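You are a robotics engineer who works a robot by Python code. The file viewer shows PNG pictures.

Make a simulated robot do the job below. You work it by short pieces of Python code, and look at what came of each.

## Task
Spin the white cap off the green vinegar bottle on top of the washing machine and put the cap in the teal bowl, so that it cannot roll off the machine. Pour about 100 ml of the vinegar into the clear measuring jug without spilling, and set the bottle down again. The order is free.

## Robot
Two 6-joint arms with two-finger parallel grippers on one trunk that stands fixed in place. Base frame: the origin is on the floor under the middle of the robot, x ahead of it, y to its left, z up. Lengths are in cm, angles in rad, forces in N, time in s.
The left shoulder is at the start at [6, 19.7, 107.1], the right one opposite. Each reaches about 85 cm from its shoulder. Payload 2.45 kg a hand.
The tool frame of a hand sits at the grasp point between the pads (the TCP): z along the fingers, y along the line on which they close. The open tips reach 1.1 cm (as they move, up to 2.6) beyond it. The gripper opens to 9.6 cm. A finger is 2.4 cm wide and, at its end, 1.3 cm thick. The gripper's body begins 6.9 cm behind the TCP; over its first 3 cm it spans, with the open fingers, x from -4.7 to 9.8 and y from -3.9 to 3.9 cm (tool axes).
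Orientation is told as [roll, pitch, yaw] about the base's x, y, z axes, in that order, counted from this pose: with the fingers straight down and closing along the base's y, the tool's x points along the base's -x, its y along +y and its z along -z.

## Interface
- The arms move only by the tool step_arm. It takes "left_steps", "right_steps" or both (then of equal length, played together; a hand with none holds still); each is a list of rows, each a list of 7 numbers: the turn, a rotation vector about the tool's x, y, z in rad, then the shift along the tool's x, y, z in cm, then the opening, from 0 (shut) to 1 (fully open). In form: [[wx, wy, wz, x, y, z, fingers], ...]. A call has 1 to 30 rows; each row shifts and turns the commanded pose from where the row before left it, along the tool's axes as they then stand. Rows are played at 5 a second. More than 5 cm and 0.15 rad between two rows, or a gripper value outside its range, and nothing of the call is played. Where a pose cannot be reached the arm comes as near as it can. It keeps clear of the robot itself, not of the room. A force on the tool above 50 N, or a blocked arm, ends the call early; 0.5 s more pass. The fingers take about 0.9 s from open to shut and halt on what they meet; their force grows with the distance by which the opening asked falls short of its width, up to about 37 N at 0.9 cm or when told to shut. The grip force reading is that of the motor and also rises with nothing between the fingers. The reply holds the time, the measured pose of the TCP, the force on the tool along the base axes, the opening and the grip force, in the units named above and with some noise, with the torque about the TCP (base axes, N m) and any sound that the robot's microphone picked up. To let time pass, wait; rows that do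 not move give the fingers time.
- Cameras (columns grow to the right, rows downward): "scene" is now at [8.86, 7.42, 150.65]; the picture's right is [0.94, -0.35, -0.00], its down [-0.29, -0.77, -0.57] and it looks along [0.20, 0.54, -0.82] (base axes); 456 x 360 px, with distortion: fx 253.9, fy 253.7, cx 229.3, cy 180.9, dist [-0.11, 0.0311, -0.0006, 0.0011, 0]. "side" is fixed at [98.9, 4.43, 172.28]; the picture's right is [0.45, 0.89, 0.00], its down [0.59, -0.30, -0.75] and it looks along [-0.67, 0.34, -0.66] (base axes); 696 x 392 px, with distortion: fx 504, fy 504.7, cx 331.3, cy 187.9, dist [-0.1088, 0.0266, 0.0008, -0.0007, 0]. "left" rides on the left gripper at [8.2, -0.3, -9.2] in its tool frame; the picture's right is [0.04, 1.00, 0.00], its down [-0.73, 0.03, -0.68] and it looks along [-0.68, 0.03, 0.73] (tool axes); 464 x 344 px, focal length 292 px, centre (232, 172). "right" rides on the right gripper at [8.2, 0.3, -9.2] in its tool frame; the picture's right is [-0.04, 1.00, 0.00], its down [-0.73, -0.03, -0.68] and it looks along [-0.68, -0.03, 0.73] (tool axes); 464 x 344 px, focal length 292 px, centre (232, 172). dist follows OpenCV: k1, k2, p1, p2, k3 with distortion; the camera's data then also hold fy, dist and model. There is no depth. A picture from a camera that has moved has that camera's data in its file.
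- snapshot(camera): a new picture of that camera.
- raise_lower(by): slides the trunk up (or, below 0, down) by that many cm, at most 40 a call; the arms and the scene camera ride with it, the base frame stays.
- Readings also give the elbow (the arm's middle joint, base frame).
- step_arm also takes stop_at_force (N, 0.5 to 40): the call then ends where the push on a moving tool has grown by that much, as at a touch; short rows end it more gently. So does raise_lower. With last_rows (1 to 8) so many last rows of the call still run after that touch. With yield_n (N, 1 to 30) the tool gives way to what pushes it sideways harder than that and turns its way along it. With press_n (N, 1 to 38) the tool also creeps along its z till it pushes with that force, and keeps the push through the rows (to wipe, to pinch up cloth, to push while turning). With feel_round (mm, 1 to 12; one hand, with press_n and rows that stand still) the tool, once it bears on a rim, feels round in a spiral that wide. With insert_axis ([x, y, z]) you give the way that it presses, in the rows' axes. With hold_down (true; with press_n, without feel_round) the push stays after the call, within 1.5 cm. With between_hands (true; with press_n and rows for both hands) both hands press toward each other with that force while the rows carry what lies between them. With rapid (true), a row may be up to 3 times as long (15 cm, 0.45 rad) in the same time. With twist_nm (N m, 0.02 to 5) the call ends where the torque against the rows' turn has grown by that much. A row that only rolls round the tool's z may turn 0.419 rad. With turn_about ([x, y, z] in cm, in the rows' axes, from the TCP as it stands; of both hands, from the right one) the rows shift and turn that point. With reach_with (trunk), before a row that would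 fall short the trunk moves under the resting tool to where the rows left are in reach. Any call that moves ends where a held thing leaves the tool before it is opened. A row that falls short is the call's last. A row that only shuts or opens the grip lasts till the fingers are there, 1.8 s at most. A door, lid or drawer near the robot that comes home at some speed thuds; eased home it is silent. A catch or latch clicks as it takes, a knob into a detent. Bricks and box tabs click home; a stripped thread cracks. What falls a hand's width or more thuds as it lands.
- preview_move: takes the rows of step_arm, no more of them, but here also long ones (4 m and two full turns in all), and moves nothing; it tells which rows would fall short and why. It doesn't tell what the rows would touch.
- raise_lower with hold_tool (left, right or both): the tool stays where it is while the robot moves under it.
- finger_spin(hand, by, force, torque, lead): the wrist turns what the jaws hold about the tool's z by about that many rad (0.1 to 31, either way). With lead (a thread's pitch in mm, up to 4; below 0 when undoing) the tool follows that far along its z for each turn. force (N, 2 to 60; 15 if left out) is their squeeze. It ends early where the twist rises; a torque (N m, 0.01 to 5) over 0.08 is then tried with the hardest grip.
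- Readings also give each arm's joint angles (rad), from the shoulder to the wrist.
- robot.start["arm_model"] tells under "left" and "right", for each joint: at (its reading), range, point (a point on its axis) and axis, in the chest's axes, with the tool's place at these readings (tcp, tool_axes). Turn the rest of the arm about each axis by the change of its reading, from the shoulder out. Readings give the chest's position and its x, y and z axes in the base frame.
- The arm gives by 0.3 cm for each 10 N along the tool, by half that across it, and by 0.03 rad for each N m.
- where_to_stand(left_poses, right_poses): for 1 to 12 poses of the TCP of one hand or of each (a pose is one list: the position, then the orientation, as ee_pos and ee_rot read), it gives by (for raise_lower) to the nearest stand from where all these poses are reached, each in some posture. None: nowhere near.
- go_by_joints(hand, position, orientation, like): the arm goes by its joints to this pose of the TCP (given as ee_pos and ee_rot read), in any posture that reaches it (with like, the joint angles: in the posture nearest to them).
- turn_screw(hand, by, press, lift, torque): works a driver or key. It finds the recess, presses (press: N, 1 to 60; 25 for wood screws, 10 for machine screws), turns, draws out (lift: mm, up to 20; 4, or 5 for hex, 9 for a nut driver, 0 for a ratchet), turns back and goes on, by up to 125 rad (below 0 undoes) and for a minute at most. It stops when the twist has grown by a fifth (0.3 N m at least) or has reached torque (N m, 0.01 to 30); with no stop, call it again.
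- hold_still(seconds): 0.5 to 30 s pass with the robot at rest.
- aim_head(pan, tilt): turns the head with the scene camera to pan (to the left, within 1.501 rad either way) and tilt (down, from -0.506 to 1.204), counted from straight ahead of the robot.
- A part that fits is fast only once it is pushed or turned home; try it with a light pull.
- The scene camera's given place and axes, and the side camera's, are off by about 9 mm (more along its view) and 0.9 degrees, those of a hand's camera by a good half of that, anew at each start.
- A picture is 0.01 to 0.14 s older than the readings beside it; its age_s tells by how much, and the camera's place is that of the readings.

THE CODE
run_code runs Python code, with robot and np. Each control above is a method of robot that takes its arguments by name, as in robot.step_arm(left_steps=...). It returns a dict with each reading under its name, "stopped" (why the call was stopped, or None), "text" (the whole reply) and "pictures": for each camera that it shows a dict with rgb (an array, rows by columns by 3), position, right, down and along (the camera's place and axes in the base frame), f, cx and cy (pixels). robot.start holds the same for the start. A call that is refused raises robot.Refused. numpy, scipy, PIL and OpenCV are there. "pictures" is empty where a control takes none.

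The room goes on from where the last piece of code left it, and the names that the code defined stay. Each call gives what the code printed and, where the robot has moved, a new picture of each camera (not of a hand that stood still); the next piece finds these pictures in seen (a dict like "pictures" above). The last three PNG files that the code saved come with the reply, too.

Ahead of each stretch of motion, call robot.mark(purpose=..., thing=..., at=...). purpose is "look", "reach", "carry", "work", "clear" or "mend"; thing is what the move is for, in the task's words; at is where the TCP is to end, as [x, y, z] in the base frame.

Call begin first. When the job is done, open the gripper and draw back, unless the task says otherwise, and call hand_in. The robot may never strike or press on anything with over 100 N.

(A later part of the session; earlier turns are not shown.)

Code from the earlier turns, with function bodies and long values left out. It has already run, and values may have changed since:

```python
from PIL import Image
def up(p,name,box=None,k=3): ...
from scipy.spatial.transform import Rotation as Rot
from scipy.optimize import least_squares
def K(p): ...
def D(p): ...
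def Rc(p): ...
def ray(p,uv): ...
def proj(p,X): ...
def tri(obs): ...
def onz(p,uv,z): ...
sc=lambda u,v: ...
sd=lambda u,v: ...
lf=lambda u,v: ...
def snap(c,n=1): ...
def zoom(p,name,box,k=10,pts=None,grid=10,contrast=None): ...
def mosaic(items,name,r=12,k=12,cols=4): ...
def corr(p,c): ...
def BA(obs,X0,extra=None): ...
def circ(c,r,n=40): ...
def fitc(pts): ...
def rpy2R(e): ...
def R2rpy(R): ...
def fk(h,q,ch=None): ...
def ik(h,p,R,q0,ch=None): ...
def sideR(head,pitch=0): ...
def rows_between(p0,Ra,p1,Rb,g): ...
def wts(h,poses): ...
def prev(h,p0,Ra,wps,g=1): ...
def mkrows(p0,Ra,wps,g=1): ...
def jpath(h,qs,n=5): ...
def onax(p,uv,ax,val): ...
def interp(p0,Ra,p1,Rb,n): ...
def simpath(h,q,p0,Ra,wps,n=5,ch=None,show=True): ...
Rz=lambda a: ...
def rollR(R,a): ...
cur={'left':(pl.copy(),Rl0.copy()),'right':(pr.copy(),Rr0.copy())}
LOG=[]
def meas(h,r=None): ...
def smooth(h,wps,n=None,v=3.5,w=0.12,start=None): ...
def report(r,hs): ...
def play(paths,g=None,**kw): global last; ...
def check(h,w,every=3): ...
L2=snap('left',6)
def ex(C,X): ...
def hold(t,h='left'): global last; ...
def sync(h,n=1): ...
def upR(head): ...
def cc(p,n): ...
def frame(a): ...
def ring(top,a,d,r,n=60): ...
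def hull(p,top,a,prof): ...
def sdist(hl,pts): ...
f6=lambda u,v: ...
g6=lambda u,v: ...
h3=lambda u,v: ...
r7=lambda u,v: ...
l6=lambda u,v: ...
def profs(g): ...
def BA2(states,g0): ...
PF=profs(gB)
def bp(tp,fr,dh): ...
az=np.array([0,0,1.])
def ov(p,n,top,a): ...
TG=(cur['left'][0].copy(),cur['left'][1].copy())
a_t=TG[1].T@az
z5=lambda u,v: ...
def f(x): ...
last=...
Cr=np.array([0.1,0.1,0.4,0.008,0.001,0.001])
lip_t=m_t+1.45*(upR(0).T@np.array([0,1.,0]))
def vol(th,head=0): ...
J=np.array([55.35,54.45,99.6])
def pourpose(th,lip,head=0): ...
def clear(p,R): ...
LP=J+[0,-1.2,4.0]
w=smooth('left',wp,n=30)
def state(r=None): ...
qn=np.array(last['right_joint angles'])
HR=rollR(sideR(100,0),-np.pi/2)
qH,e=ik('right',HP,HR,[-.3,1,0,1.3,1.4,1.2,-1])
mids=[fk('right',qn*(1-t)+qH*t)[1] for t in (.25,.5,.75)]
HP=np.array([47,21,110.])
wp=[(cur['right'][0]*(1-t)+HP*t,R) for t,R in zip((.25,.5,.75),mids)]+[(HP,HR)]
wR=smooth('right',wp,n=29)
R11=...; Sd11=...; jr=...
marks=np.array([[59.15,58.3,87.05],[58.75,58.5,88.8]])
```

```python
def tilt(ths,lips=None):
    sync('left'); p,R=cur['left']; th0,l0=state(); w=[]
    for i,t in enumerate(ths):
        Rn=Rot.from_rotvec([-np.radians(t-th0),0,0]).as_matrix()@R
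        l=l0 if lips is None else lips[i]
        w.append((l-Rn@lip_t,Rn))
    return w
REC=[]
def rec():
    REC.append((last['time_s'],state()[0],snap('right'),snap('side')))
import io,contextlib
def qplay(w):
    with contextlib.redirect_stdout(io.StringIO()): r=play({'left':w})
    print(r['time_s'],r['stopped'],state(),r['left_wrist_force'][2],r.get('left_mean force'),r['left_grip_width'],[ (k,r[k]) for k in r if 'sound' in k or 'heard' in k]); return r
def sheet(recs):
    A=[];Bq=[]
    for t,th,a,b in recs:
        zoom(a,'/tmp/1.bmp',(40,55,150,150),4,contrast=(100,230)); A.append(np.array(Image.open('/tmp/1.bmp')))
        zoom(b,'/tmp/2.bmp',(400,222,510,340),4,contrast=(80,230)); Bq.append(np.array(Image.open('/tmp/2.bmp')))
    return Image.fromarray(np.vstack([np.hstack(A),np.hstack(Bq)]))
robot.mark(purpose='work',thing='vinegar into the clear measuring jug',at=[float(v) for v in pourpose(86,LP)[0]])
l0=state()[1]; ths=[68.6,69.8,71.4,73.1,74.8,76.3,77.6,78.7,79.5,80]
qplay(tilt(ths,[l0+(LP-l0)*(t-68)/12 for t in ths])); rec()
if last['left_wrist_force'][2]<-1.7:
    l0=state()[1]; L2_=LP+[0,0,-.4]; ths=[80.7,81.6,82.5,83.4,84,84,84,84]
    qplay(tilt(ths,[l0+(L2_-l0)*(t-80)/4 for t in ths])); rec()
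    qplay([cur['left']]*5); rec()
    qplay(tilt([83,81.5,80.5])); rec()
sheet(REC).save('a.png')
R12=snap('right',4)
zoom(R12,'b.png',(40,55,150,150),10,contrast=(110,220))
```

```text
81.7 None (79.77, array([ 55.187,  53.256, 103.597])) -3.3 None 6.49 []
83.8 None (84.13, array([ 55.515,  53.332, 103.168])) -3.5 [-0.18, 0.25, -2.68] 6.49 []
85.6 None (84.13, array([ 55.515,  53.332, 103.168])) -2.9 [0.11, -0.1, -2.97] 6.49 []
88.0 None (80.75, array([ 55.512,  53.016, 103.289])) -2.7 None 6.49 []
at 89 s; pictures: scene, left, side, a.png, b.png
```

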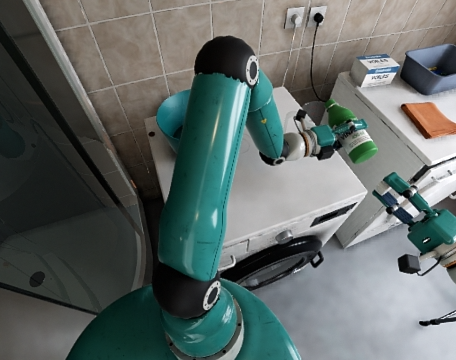

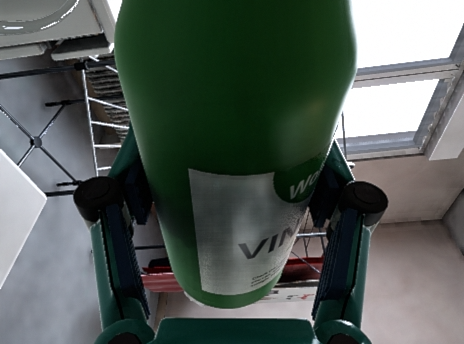

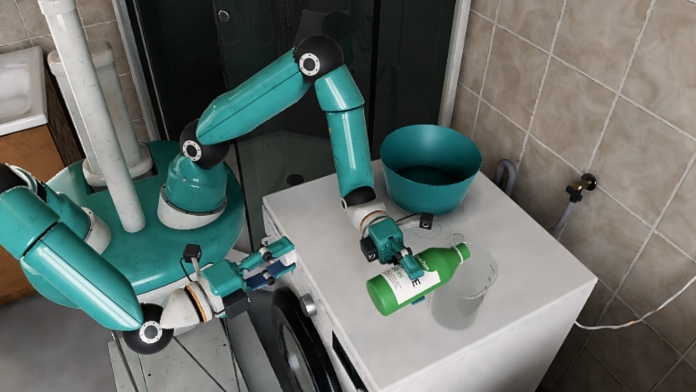

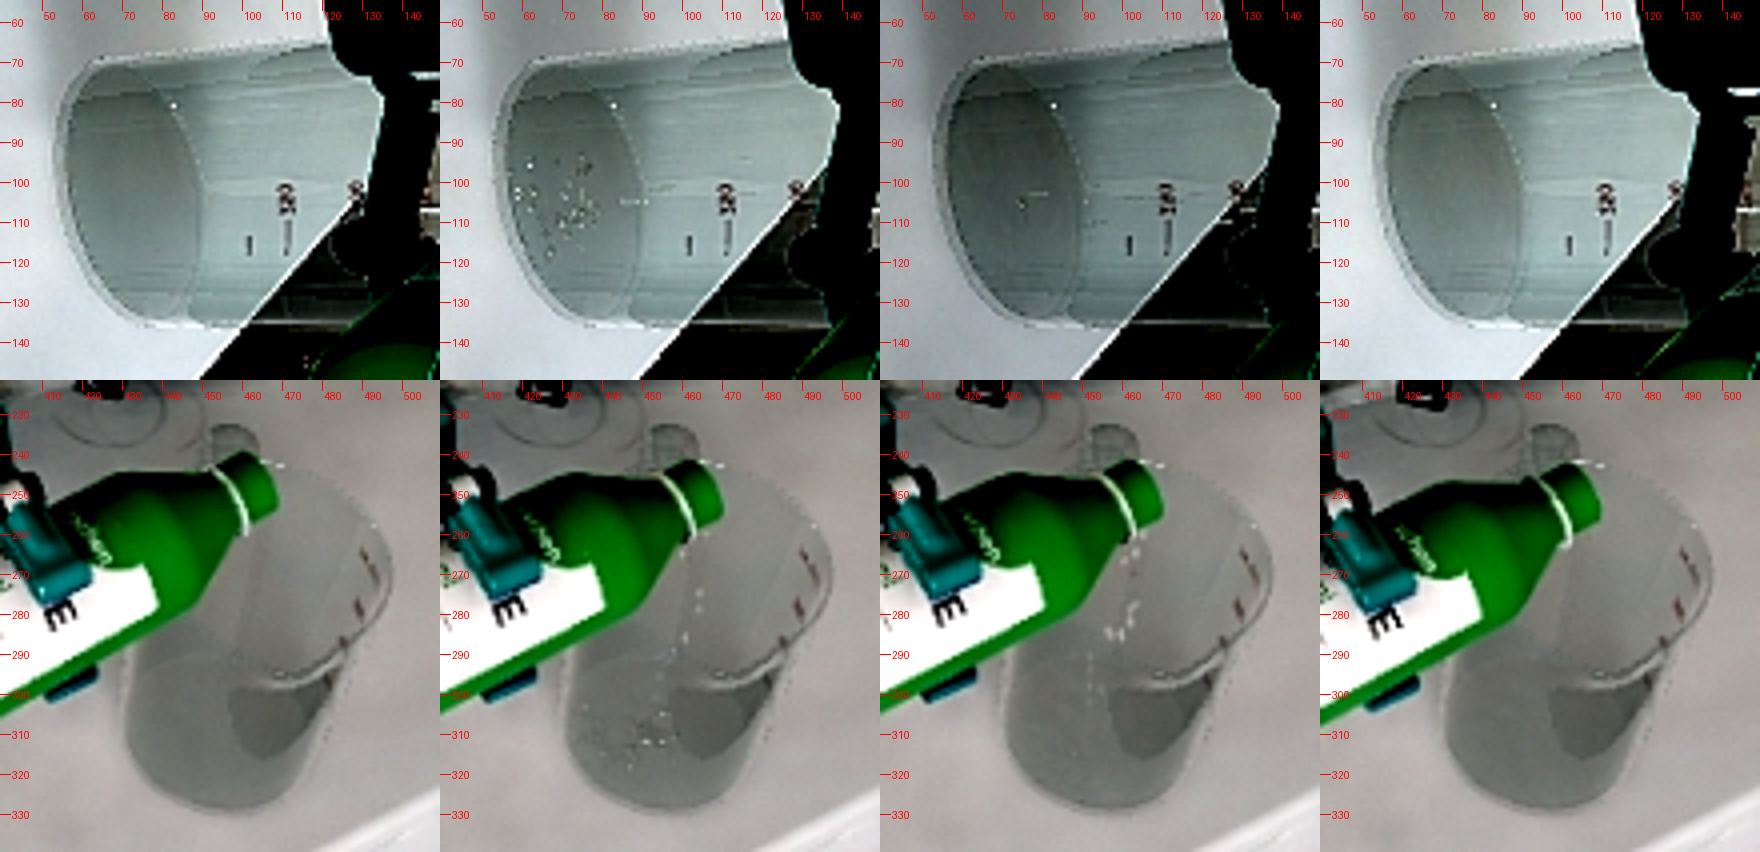

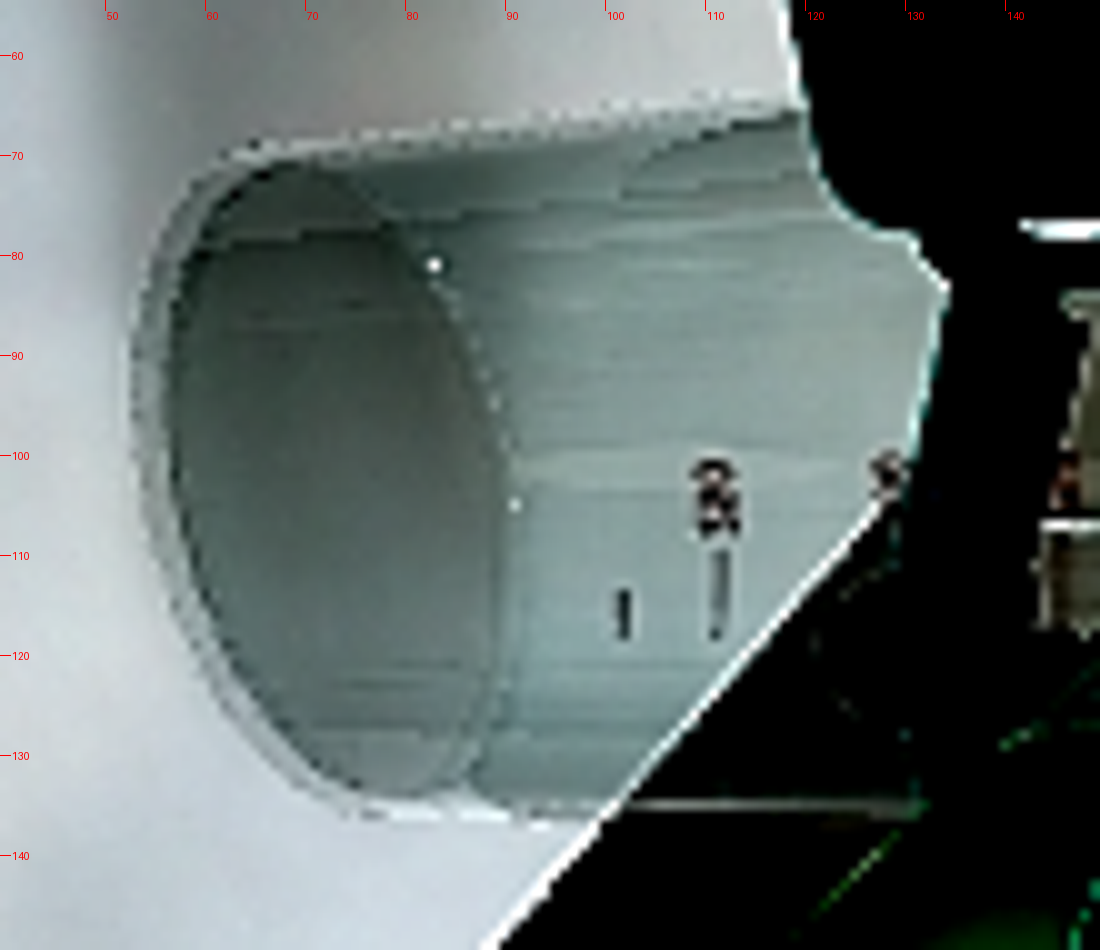

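```python
from scipy.ndimage import gaussian_filter
def ratio(p,ref,box,name,k=10,s=0.06):
    a=np.log(p['rgb']+1)-np.log(ref['rgb']+1); a=a-np.median(a[box[1]:box[3],box[0]:box[2]],axis=(0,1))
    zoom({'rgb':128+a/s*127},name,box,k)
    return a
R12=snap('right',16); Sd12=snap('side',10)
a=ratio(R12,R11,(40,55,130,150),'a.png')
ratio(Sd12,Sd11,(400,250,510,350),'b.png',8)
print(np.c_[np.arange(85,101),R11['rgb'][106:113,85:101].mean((0,2)),R12['rgb'][106:113,85:101].mean((0,2)),100*a[106:120,85:101].mean((0,2))])
print(np.c_[np.arange(50,66),100*a[88:100,50:66].mean((0,2))])
```

```text
[[ 85.    161.111 160.161  -0.984]
 [ 86.    160.73  160.625  -0.788]
 [ 87.    161.889 160.848  -1.073]
 [ 88.    163.389 162.405  -1.068]
 [ 89.    159.484 158.548  -1.078]
 [ 90.    166.381 165.289  -1.281]
 [ 91.    173.468 173.024  -1.278]
 [ 92.    175.651 173.97   -1.696]
 [ 93.    177.317 178.622  -0.339]
 [ 94.    178.873 180.967   0.379]
 [ 95.    180.262 182.429   0.206]
 [ 96.    181.667 183.521   0.147]
 [ 97.    181.706 183.506   0.197]
 [ 98.    182.437 184.208   0.153]
 [ 99.    183.056 184.848   0.128]
 [100.    182.683 184.571   0.254]]
[[50.    -0.051]
 [51.     0.389]
 [52.     1.154]
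 [53.    -2.074]
 [54.     0.608]
 [55.     0.166]
 [56.     0.7  ]
 [57.    -2.485]
 [58.    -1.526]
 [59.    -1.201]
 [60.    -1.117]
 [61.    -1.479]
 [62.    -1.482]
 [63.    -1.072]
 [64.    -0.893]
 [65.    -1.26 ]]
at 89 s; pictures: a.png, b.png
```

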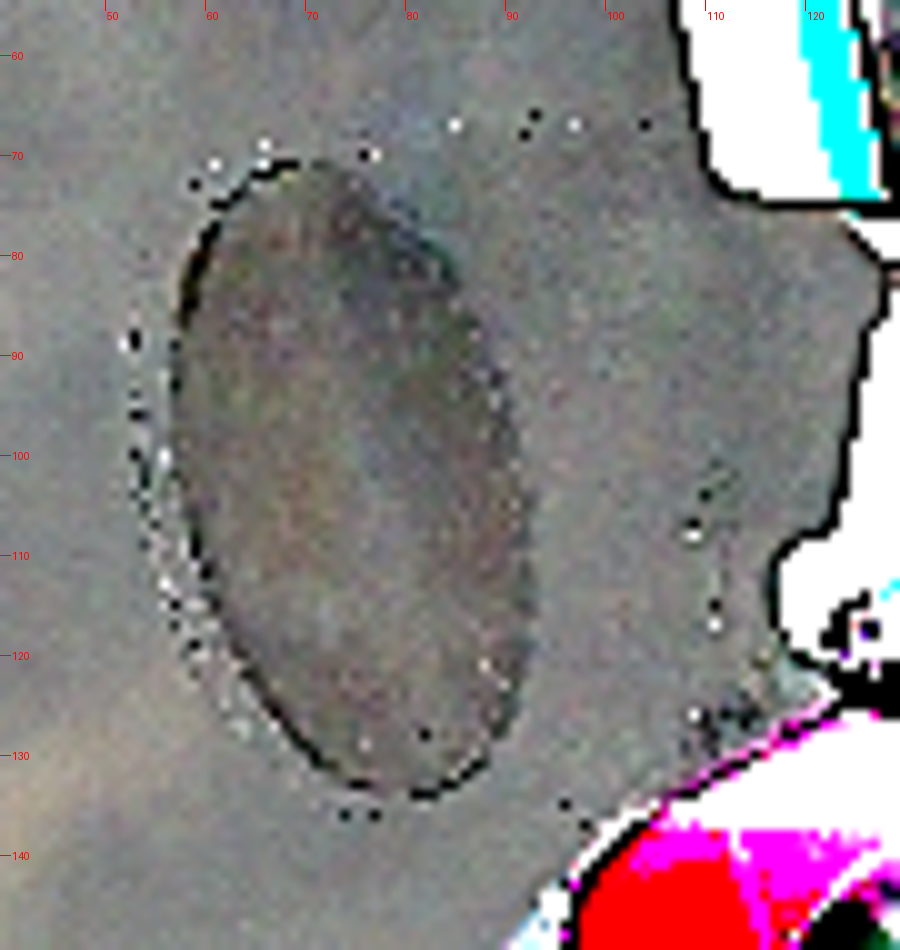

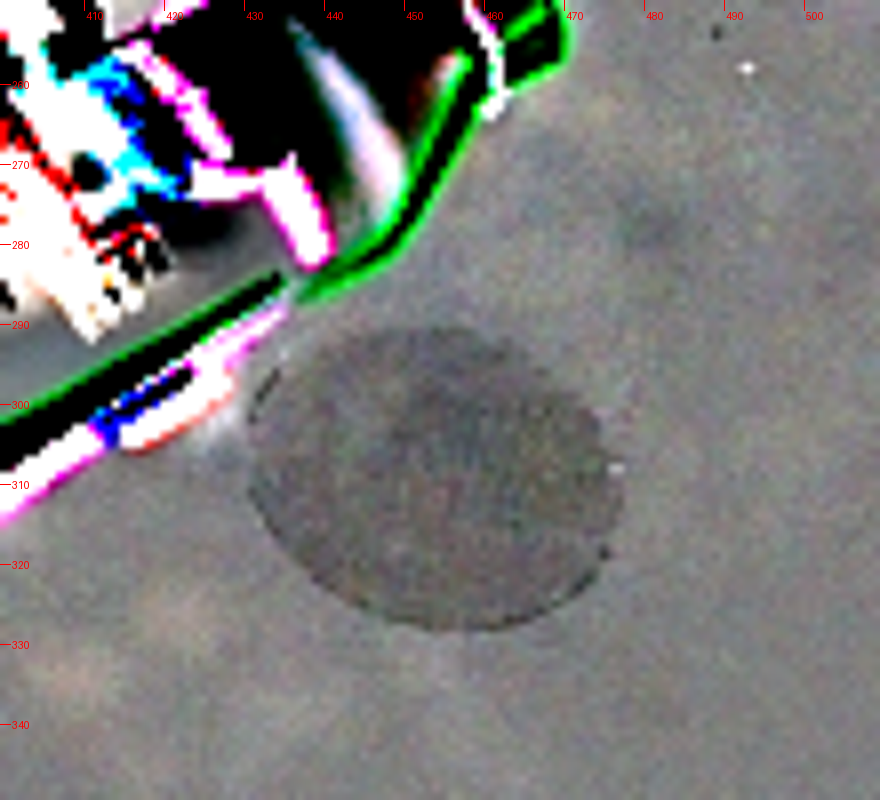

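```python
cR=corr(R11,Cr)
flo=[(55.6,92),(57,80.5),(60,75),(67,70.7),(74,73),(82.8,81.5),(89,94.5),(90.9,105),(90,122),(86.5,130),(79,134.3),(70,130.5),(61,117),(57,105)]
o=least_squares(lambda x:sdist(hull(cR,np.array([x[0],x[1],85.3]),az,[(0,x[2])]),flo),[55.3,54.5,4.65]); print(o.x,o.fun); JX=o.x
def hv(V): 
    h=np.linspace(0,14,1401); return np.interp(V,np.cumsum(np.pi*(4.62+.083*h)**2)*.01-.67,h)
print('levels',[(V,proj(cR,circ([*JX[:2],85.3+hv(V)],JX[2]+.083*hv(V),200))[:,0].max().round(1),proj(cR,circ([*JX[:2],85.3+hv(V)],JX[2]+.2+.083*hv(V),200))[:,0].max().round(1)) for V in (0,25,100,125,250)])
uu,vv=np.meshgrid(np.arange(70,112),np.arange(80,131)); PIX=np.c_[uu.ravel(),vv.ravel()]
Vs=np.arange(0,161,2.)
SD=np.array([sdist(hull(cR,np.array([*JX[:2],85.3+hv(V)]),az,[(0,JX[2]+.083*hv(V)),(hv(V)+3,JX[2]+.5)]),PIX) for V in Vs])
sel=(SD[0]>-4)&(SD[-1]<3); PX=PIX[sel]; MK=np.clip(.5-SD[:,sel],0,1)
Bs=np.c_[np.ones(len(PX)),PX-PX.mean(0),(PX[:,1]-PX[:,1].mean())**2]; Qb,_=np.linalg.qr(Bs)
MK=MK-(MK@Qb)@Qb.T; MK/=np.linalg.norm(MK,axis=1)[:,None]
def gauge(p,ref=R11):
    a=np.log(p['rgb'][PX[:,1],PX[:,0]].mean(1))-np.log(ref['rgb'][PX[:,1],PX[:,0]].mean(1)); a=np.clip(a-np.median(a),-.035,.035); a-=Qb@(Qb.T@a)
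    sc_=-(MK@a)/a.std(); i=sc_.argmax(); return Vs[i],round(sc_[i],1)
print(gauge(R12),[gauge(x[2]) for x in REC],[gauge(snap('right')) for i in range(5)])
```

```text
[55.067 54.701  4.837] [ 0.173  0.61   0.3   -0.174 -0.802 -0.082  0.471  0.28   0.19   0.191 -0.125 -0.249 -0.366 -0.057]
levels [(0, np.float64(91.0), np.float64(91.6)), (25, np.float64(93.2), np.float64(93.8)), (100, np.float64(99.7), np.float64(100.2)), (125, np.float64(101.8), np.float64(102.3)), (250, np.float64(111.8), np.float64(112.3))]
(np.float64(24.0), np.float64(19.4)) [(np.float64(12.0), np.float64(3.9)), (np.float64(42.0), np.float64(2.3)), (np.float64(28.0), np.float64(10.7)), (np.float64(22.0), np.float64(15.6))] [(np.float64(26.0), np.float64(17.3)), (np.float64(26.0), np.float64(17.8)), (np.float64(24.0), np.float64(17.1)), (np.float64(24.0), np.float64(17.4)), (np.float64(24.0), np.float64(17.8))]
at 89 s; pictures: none, as the robot has not moved
```

```python
REC=[]
l0=state()[1]; L3_=J+[0,-1.5,3.2]; ths=[81.5,83,84.7,86.2,87.3,88,88,88]
qplay(tilt(ths,[l0+(L3_-l0)*(t-80.75)/7.25 for t in ths])); t0=last['time_s']; hist=[]
while True:
    pic=snap('right'); g_=gauge(pic); dt=last['time_s']-t0; hist.append((dt,g_,pic)); print(round(dt,1),g_,last.get('left_mean force'))
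    if (g_[0]>=88 and g_[1]>7) or dt>7: break
    last=robot.hold_still(seconds=0.6); LOG.append(last)
l0=state()[1]; ths=[86.5,84,81.5,80.3,80]
qplay(tilt(ths,[l0+(LP-l0)*(88-t)/8 for t in ths]))
W1=hold(6)
R13=snap('right',12); Sd13=snap('side',8); print(gauge(R13))
a=ratio(R13,R11,(40,55,130,150),'a.png')
ratio(Sd13,Sd11,(380,230,520,370),'b.png',7)
zoom(R13,'c.png',(40,55,150,150),10,contrast=(130,210))
```

```text
90.7 None (87.59, array([ 55.281,  53.096, 102.889])) -1.6 [-0.35, -0.12, -2.4] 6.49 []
0.0 (np.float64(30.0), np.float64(6.4)) [-0.35, -0.12, -2.4]
1.1 (np.float64(50.0), np.float64(12.6)) [-0.2, 0.07, -2.51]
2.2 (np.float64(54.0), np.float64(14.8)) [0.01, -0.16, -2.66]
3.3 (np.float64(62.0), np.float64(19.7)) [0.06, -0.17, -2.14]
4.4 (np.float64(68.0), np.float64(19.4)) [-0.01, -0.28, -2.53]
5.4 (np.float64(64.0), np.float64(17.1)) [0.12, -0.33, -2.14]
6.5 (np.float64(64.0), np.float64(21.9)) [-0.2, -0.09, -2.21]
7.7 (np.float64(68.0), np.float64(19.6)) [0.17, 0.17, -2.23]
100.1 None (80.39, array([ 55.246,  53.293, 103.472])) -2.2 None 6.49 []
t 106.3 {'left_wrist_force': [-0.9, -0.1, -1.6], 'left_mean force': [-0.02, 0.03, -2.26], 'left_ft_torque': [0.01, 0.01, 0.0], 'left_grip_force': 36.4, 'right_wrist_force': [0.6, -0.4, 0.1], 'right_mean force': [-0.02, 0.01, 0.0], 'right_ft_torque': [0.0, -0.01, 0.01], 'right_grip_force': 37.7}
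(np.float64(76.0), np.float64(28.4))
at 106 s; pictures: scene, left, side, a.png, b.png, c.png
```

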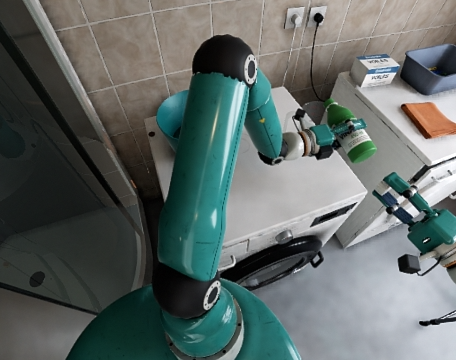

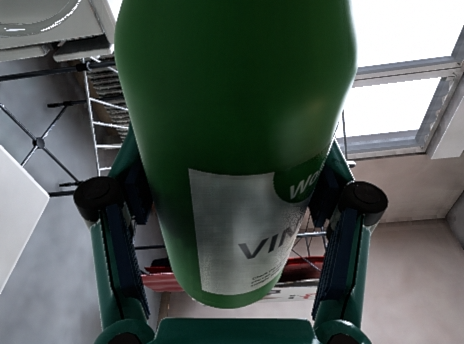

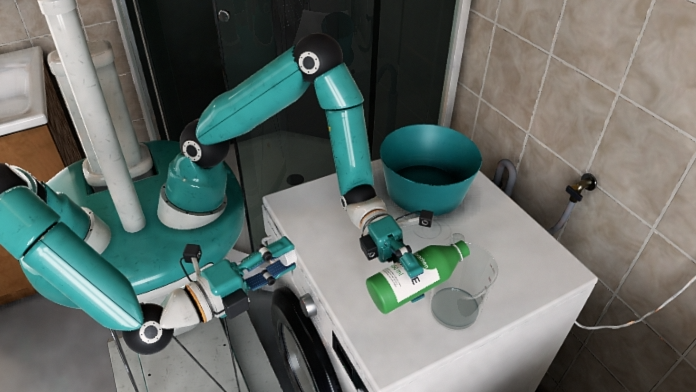

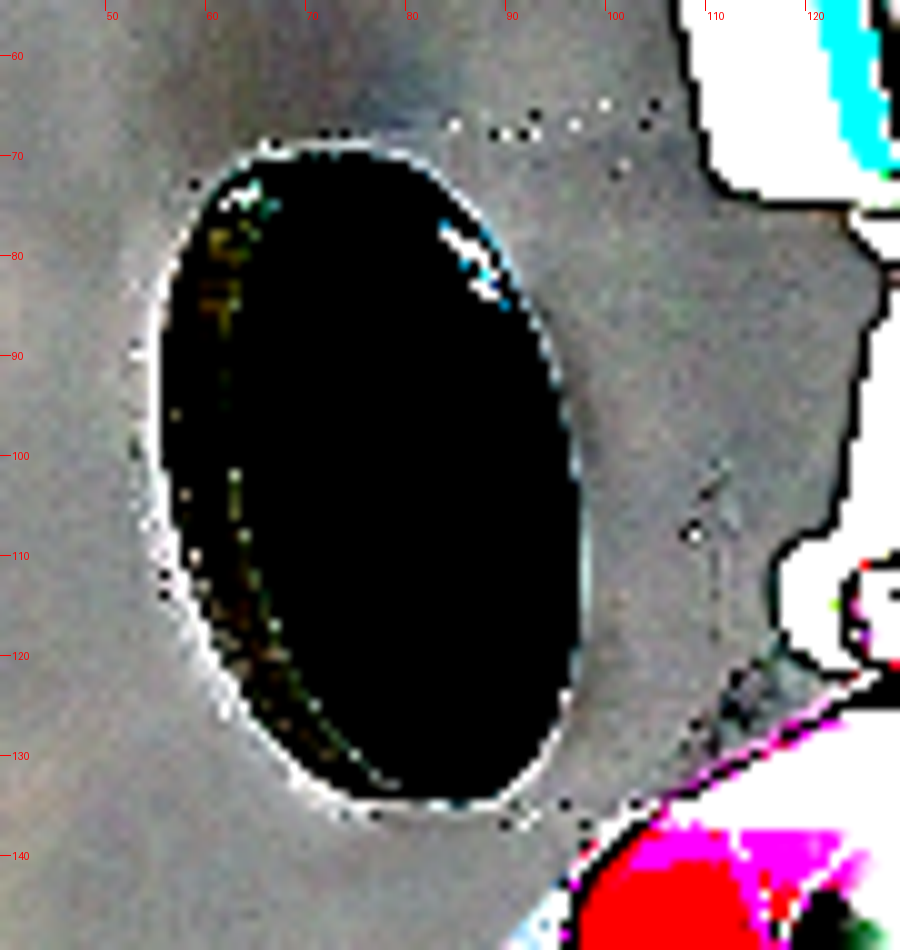

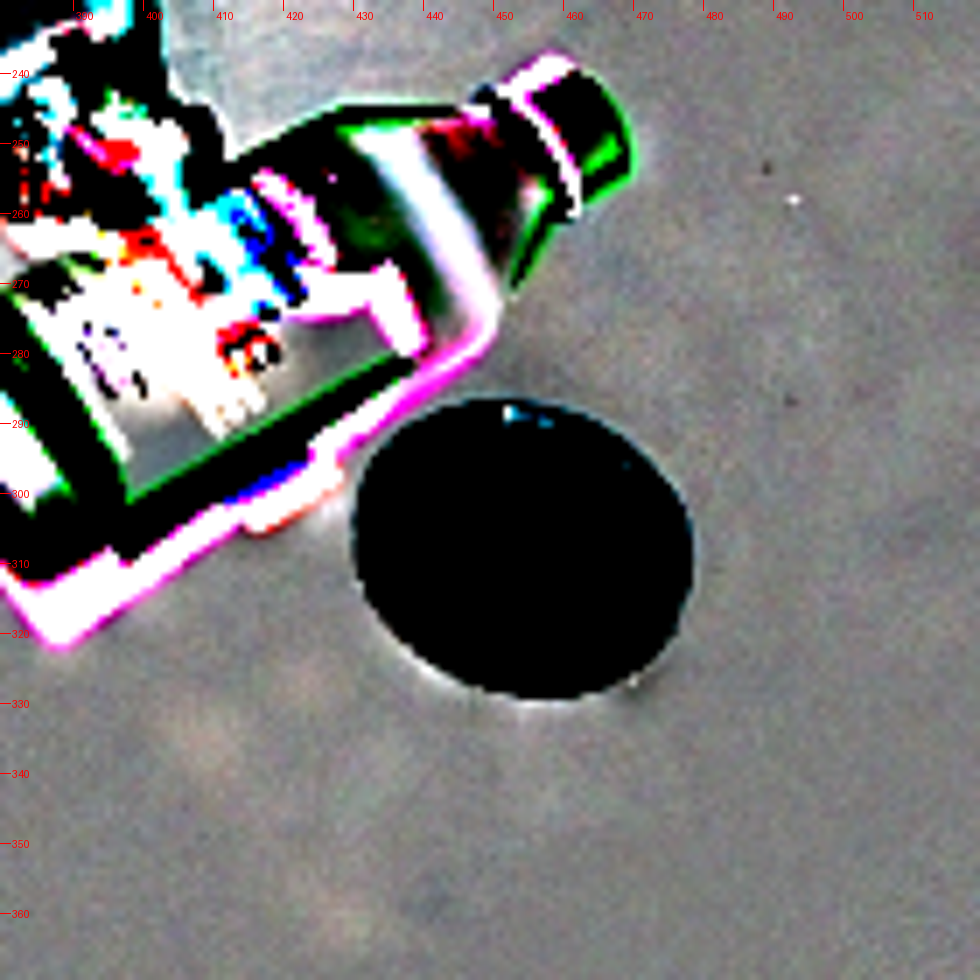

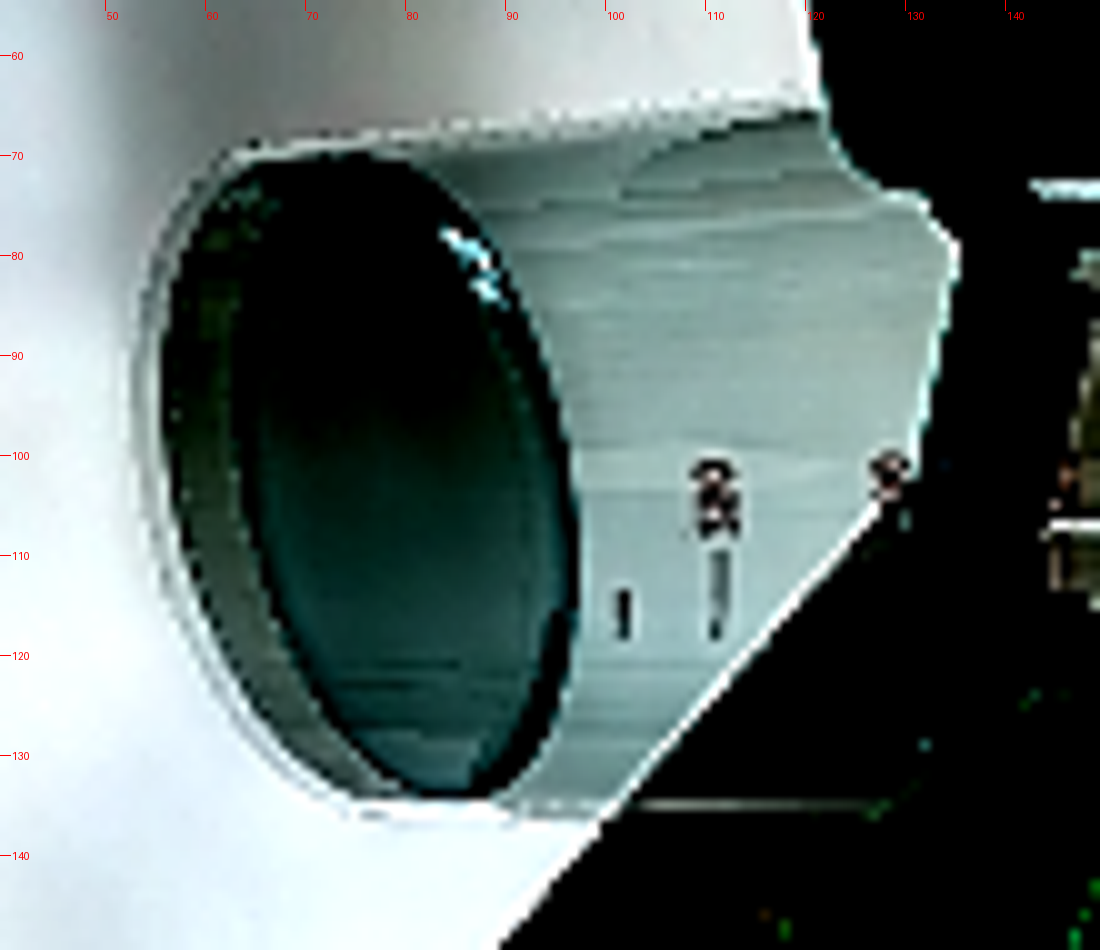

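```python
l0=state()[1]; L4_=J+[0,-1.5,3.0]; ths=[81.5,83.3,85.4,87.3,88.8,89.7,90,90]
qplay(tilt(ths,[l0+(L4_-l0)*(t-80.4)/9.6 for t in ths])); t0=last['time_s']; hist=[]
while True:
    pic=snap('right'); g_=gauge(pic); dt=last['time_s']-t0; hist.append((dt,g_,pic)); print(round(dt,1),g_,last.get('left_mean force'))
    if (g_[0]>=92 and g_[1]>7) or dt>4.5: break
    last=robot.hold_still(seconds=0.5); LOG.append(last)
l0=state()[1]; ths=[88.5,86,83,80.5,79]
qplay(tilt(ths,[l0+(LP+[0,0,.1]-l0)*(90-t)/11 for t in ths]))
W2=hold(3)
R14=snap('right',12); Sd14=snap('side',8); print(gauge(R14))
ratio(Sd14,Sd11,(380,230,520,370),'b.png',7)
zoom(R14,'c.png',(40,55,150,150),10,contrast=(110,210))
```

```text
108.0 None (89.86, array([ 55.364,  53.03 , 102.896])) -2.7 None 6.49 []
0.0 (np.float64(86.0), np.float64(25.9)) None
1.0 (np.float64(98.0), np.float64(26.4)) [-0.35, 0.12, -2.26]
110.9 None (78.95, array([ 55.427,  53.207, 103.472])) -1.4 None 6.49 []
t 114.1 {'left_wrist_force': [0.4, 0.0, -1.7], 'left_mean force': [0.0, -0.1, -1.99], 'left_ft_torque': [0.0, -0.02, 0.01], 'left_grip_force': 35.8, 'right_wrist_force': [0.3, -0.9, -0.2], 'right_mean force': [-0.1, -0.25, 0.03], 'right_ft_torque': [0.02, -0.05, 0.0], 'right_grip_force': 36.5}
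(np.float64(92.0), np.float64(26.2))
at 114 s; pictures: scene, left, side, b.png, c.png
```

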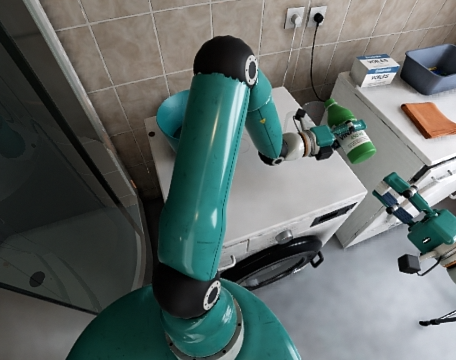

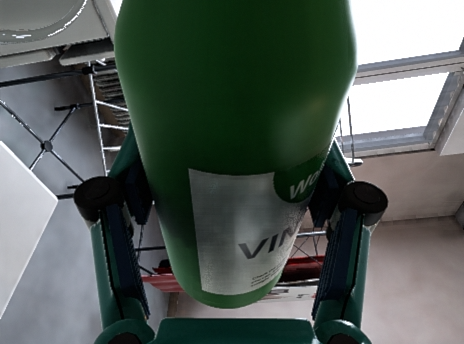

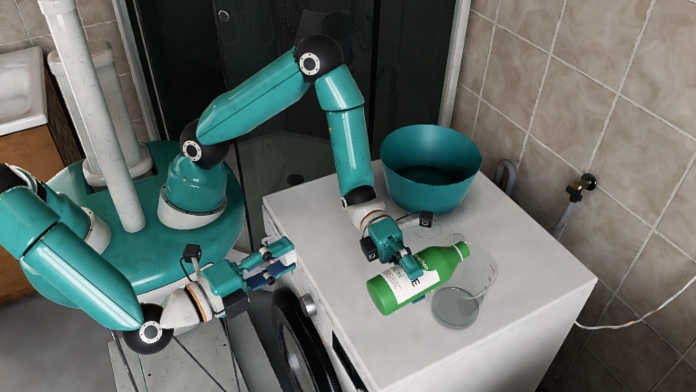

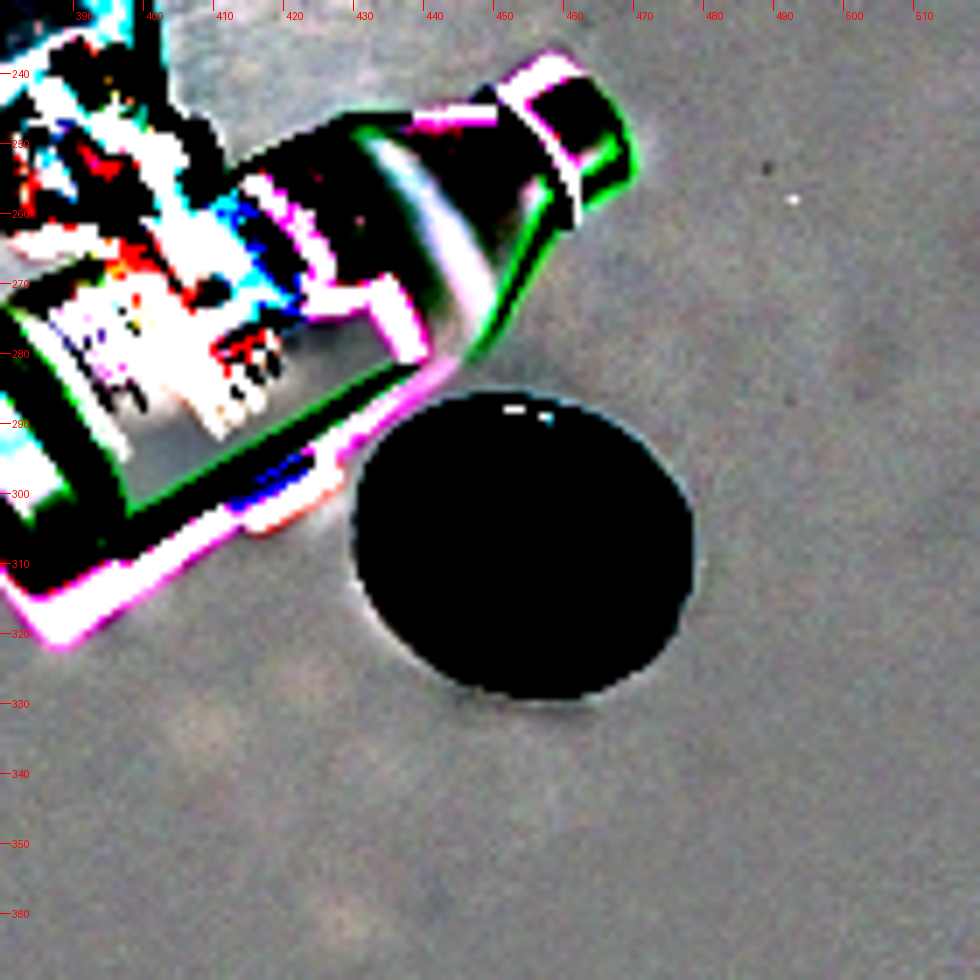

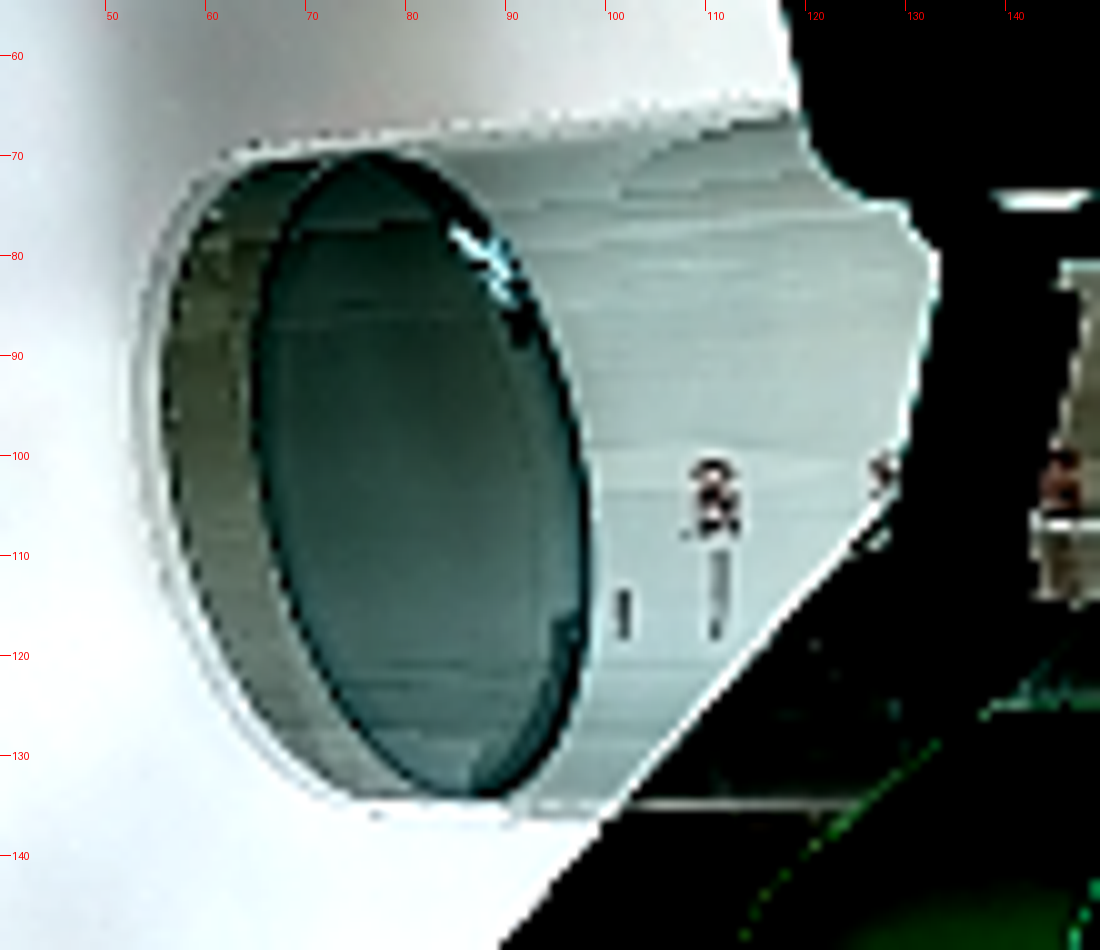

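```python
for nm,p in (('empty',R11),('24',R12),('75',R13),('now',R14)):
    g_=p['rgb'].mean(2); print(nm,'near',np.round(g_[89:97,51:70].mean(0)).astype(int)); print(nm,'far ',np.round(g_[108:113,86:105].mean(0)).astype(int))
print(np.arange(51,70),np.arange(86,105))
g_=R14['rgb'].mean(2); print(np.round(g_[114:119,98:116].mean(0)))
for h in (0,1,1.2,1.4,1.8):
    u=proj(cR,circ([*JX[:2],85.3+h],JX[2]+.083*h,200)); s_=proj(cc(Sd14,'side'),circ([55.3,54.5,85.3+h],4.7+.083*h,200)); print(h,u[:,0].min().round(2),u[:,0].max().round(2),s_[:,1].min().round(2),s_[:,1].max().round(2),s_[:,0].min().round(2),s_[:,0].max().round(2))
zoom(Sd14,'a.png',(420,275,495,340),14)
# heights of the scale marks from the close left picture
c2=cc(L2,'left')
for V,uv in ((125,(126.3,87.7)),(250,(123.5,77.7)),(375,(120.7,67.8)),(500,(117.5,57.6)),(625,(114.5,47.4)),(750,(111.5,36.8)),(875,(108.2,26.3)),(1000,(105,16))):
    o_,d=ray(c2,uv); ts=np.linspace(40,60,4000); Pp=o_+ts[:,None]*d; e=np.linalg.norm(Pp[:,:2]-[55.25,54.53],axis=1)-(4.87+.083*(Pp[:,2]-85.3)); i=np.where(e<0)[0].max(); print(V,Pp[i])
```

```text
empty near [198 200 174 175 172 156 147 147 147 147 146 145 145 144 144 144 144 144 144]
empty far  [162 163 164 160 167 174 177 178 179 181 182 182 183 184 183 184 184 183 183]
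24 near [200 204 172 177 174 159 143 146 147 146 145 145 145 145 144 143 143 143 144]
24 far  [161 162 163 159 166 174 175 179 181 183 184 184 185 185 185 185 185 185 184]
75 near [200 201 178 180 189 123 129 126 127 127 130 134 109 116 120 125 125 124 122]
75 far  [140 140 141 143 143 144 144 146 150 145 132 113 188 183 182 183 183 183 183]
now near [202 204 178 182 191 125 132 130 131 131 131 131 131 139 103 117 120 125 123]
now far  [141 141 142 143 144 145 146 144 149 151 149 145 113 170 188 185 185 185 185]
[51 52 53 54 55 56 57 58 59 60 61 62 63 64 65 66 67 68 69] [ 86  87  88  89  90  91  92  93  94  95  96  97  98  99 100 101 102 103 104]
[113. 187. 193. 177. 134. 195. 188. 188. 187. 187. 188. 189. 195. 161. 174. 195. 192. 192.]
0 55.74 91.01 291.71 329.59 430.79 476.39
1 62.45 96.97 288.5 327.13 431.04 477.76
1.2 63.8 98.17 287.85 326.63 431.09 478.03
1.4 65.15 99.36 287.21 326.13 431.14 478.31
1.8 67.85 101.74 285.9 325.13 431.25 478.87
125 [58.761 58.116 87.133]
250 [58.892 58.172 88.727]
375 [59.016 58.229 90.23 ]
500 [59.098 58.317 91.726]
625 [59.2   58.381 93.139]
750 [59.315 58.433 94.533]
875 [59.389 58.514 95.864]
1000 [59.462 58.587 97.108]
at 114 s; pictures: a.png
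```

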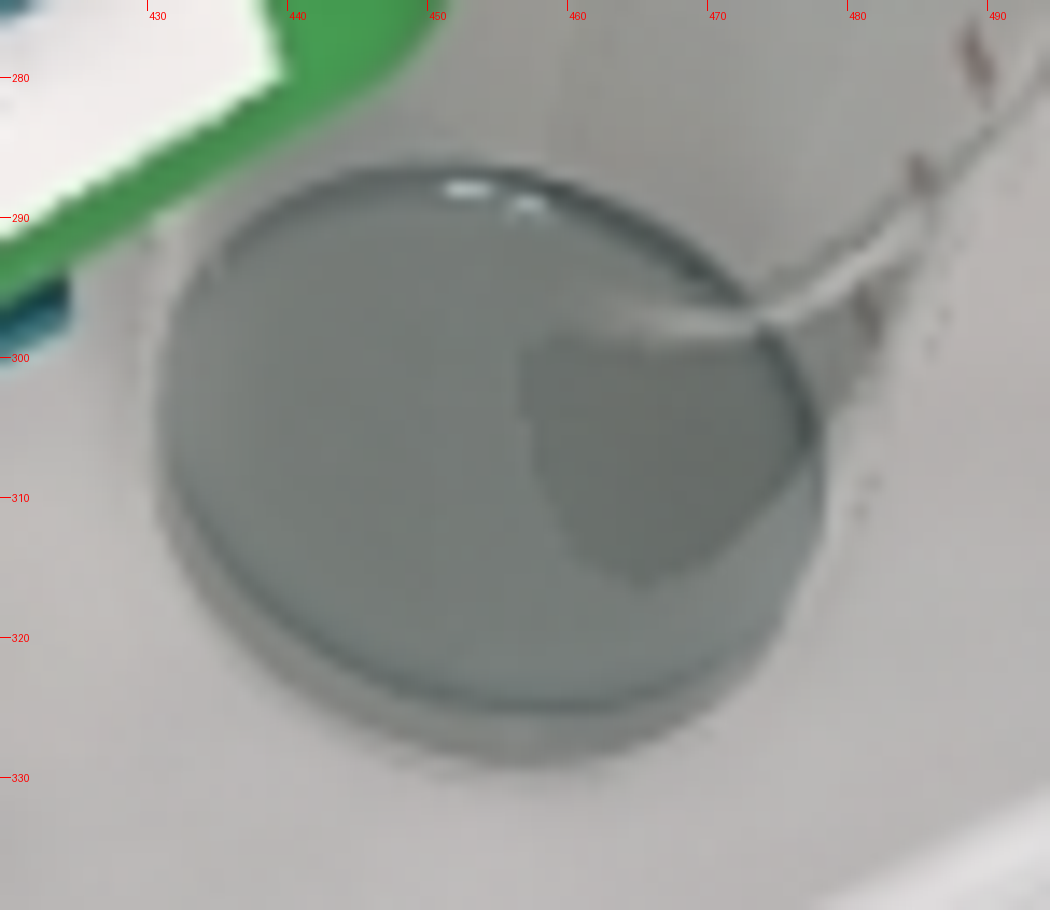

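```python
sync('left')
wp=[pourpose(66,LP+[0,-.7,1.7]),pourpose(46,[53.5,49.5,108.3]),pourpose(20,[45,46,109],-2),(TG[0]+[2,-.3,2.8],TG[1]),(TG[0]+[0,0,0.7],TG[1])]
w=smooth('left',wp,n=26)
print([tuple(map(float,clear(*x))) for x in w[::2]])
if check('left',w,5) and min(clear(*x)[0] for x in w)>1.0:
    robot.mark(purpose='carry',thing='green vinegar bottle',at=[float(v) for v in TG[0]])
    r=play({'left':w})
    if not r['stopped']:
        sync('left'); p,R=cur['left']; d0=p[2]-TG[0][2]
        r=play({'left':[(p-[0,0,d0+d],R) for d in (-0.35,-0.15,0,0.08,0.16,0.24,0.32)]},stop_at_force=2.5); print(state())
```

```text
[(1.2, 97.9), (1.3, 97.2), (1.6, 96.2), (2.3, 95.2), (3.3, 94.5), (3.9, 93.7), (4.5, 92.7), (5.8, 91.6), (7.6, 90.6), (9.7, 89.8), (12.3, 89.0), (14.7, 87.7), (16.0, 86.1)]
[ 55.7  41.7 102.7] [0.71 0.51 2.14 2.29 1.19 1.38] 0.0 [ 21.  41. 129.] [ 34.  43. 103.]
[ 55.5  41.4 101.8] [0.7  0.52 2.15 2.31 1.19 1.09] 0.0 [ 21.  41. 128.] [ 33.  43. 102.]
[ 53.2  40.3 101.2] [0.72 0.49 2.25 2.32 1.22 0.68] 0.0 [ 20.  41. 129.] [ 31.  41. 102.]
[46.  40.7 99. ] [0.91 0.48 2.41 2.16 1.34 0.25] 0.0 [ 17.  43. 128.] [ 24.  42. 100.]
[36.7 43.7 96.5] [ 1.27  0.51  2.43  1.79  1.43 -0.11] 0.0 [ 12.  47. 127.] [15. 46. 98.]
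[32.  44.9 93.2] [ 1.44  0.61  2.38  1.62  1.46 -0.2 ] 0.0 [  9.  49. 123.] [10. 47. 95.]
26 0.07925581403933317 2.2569704638926256
every row is in reach
t 119.5 stopped None chest [0.14, 0.16, 106.98]
left [32.02 44.84 93.11] err [ 0.055 -0.02  -0.095] [-0.     0.005 -0.005] F [-0.9, -0.2, -1.6] T [0.01, -0.02, -0.03] w 6.49 36.0 q [1.436, 0.609, 0.0, 2.379, 1.627, 1.466, -0.19]
left joints allow a turn about the tool's z of [2.793, -3.142]
t 121.5 stopped stopped in row 7 (left hand): the force on the tool changed by as much as was asked; the commanded pose now lies on the row's line, as far along as the tool got chest [0.13, 0.15, 106.97]
left [31.91 44.91 92.5 ] err [0. 0. 0.] [0. 0. 0.] F [1.4, -0.6, -1.4] T [-0.01, 0.06, -0.01] w 6.49 35.9 q [1.445, 0.632, 0.0, 2.368, 1.621, 1.466, -0.202]
left joints allow a turn about the tool's z of [2.793, -3.142]
stopped in row 7 (left hand) the force on the tool changed by as much as was asked; the commanded pose now lies on the row's line, as far along as the tool got
(0.42, array([ 31.725,  46.423, 103.967]))
at 122 s; pictures: scene, left, side
```

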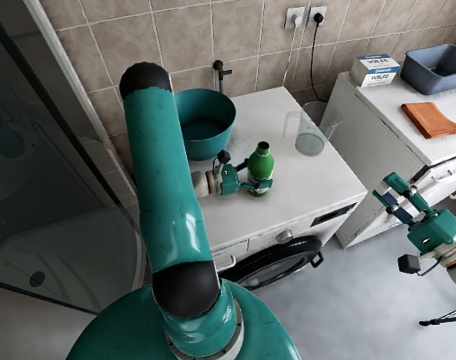

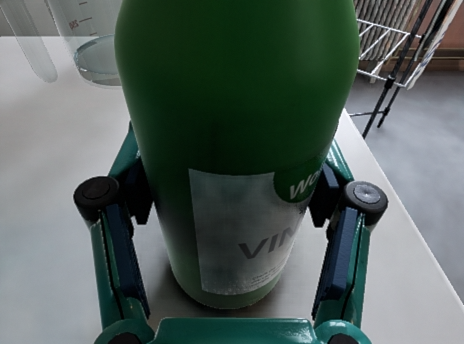

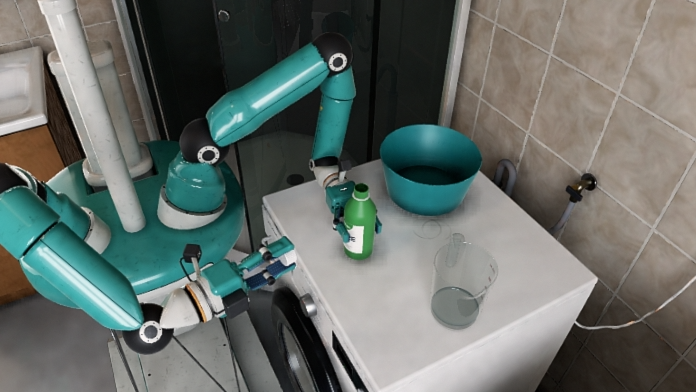

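```python
L15=snap('left',4)
sync('left'); p,R=cur['left']; sync('right',4); pR,RR=cur['right']
HL=np.c_[RR[:,1],RR[:,0],-RR[:,2]]; print(HL,np.linalg.det(HL))
preH=pR+6.6*RR[:,2]
w1=[(p,R)]*3+smooth('left',[([30.6,45,99],R),([30.6,44.8,111.5],R)],n=9)
robot.mark(purpose='clear',thing='green vinegar bottle',at=[30.6,44.8,111.5])
r=play({'left':w1},g={'left':[0.76,0.92,1]+[1]*9})
if not r['stopped']:
    sync('left'); w2=smooth('left',[([42,36,112.3],sideR(-48,2)),(preH,HL)],n=16)
    if check('left',w2,3):
        robot.mark(purpose='reach',thing='white cap',at=[float(v) for v in pR+3.4*RR[:,2]])
        r=play({'left':w2},g={'left':list(np.linspace(.95,.54,9))+[.54]*7})
L16=snap('left',3); R16=snap('right',3); Sd16=snap('side',2)
ct=pR+0.8*RR[:,2]
zoom(L16,'a.png',(110,20,360,230),5,pts=np.vstack([proj(cc(L16,'left'),ring(ct,-RR[:,2],d,r_,40)) for d,r_ in PF['cap'][1:]]))
zoom(R16,'b.png',(110,0,360,210),5,pts=np.vstack([proj(corr(R16,Cr),ring(ct,-RR[:,2],d,r_,40)) for d,r_ in PF['cap'][1:]]))
zoom(L15,'c.png',(45,0,135,100),9)
```

```text
[[ 0.    -0.985  0.175]
 [-0.002 -0.175 -0.985]
 [ 1.     0.    -0.002]] 1.0000000000000002
t 125.2 stopped None chest [0.12, 0.15, 106.98]
left [ 30.53  44.67 111.4 ] err [-0.07 -0.13 -0.1 ] [-0.001 -0.002 -0.   ] F [-1.1, -0.6, -0.5] T [0.02, -0.03, -0.01] w 9.6 0.1 q [1.466, -0.054, 0.0, 2.459, 1.538, 1.47, 0.396]
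left joints allow a turn about the tool's z of [3.316, -2.618]
[ 31.   44.5 111.5] [ 1.45 -0.05  2.46  1.53  1.47  0.4 ] 0.0 [  6.  33. 138.] [  9.  47. 113.]
[ 35.5  42.  112.1] [1.25 0.03 2.31 1.44 1.45 0.48] 0.0 [  7.  35. 137.] [ 15.  50. 113.]
[ 39.9  38.5 112.3] [1.05 0.15 2.13 1.32 1.47 0.58] 0.0 [ 10.  38. 135.] [ 22.  52. 113.]
[ 42.9  34.6 112.2] [0.88 0.27 1.96 1.2  1.54 0.67] 0.0 [ 14.  40. 133.] [ 30.  52. 113.]
[ 45.   30.1 111.2] [0.72 0.42 1.79 1.09 1.63 0.72] 0.0 [ 19.  40. 131.] [ 37.  51. 111.]
[ 45.8  27.3 110.3] [0.63 0.52 1.7  1.02 1.69 0.75] 0.0 [ 22.  40. 129.] [ 42.  49. 110.]
16 0.09827867786299857 2.0234788848763654
every row is in reach
t 128.9 stopped None chest [0.15, 0.14, 106.98]
left [ 45.93  27.27 110.32] err [ 0.143 -0.036  0.06 ] [-0.002 -0.007  0.001] F [-0.3, 0.3, 0.6] T [-0.01, -0.03, 0.01] w 5.21 0.0 q [0.63, 0.513, 0.0, 1.689, 1.021, 1.691, 0.759]
left joints allow a turn about the tool's z of [3.665, -2.094]
at 129 s; pictures: scene, left, side, a.png, b.png, c.png
```

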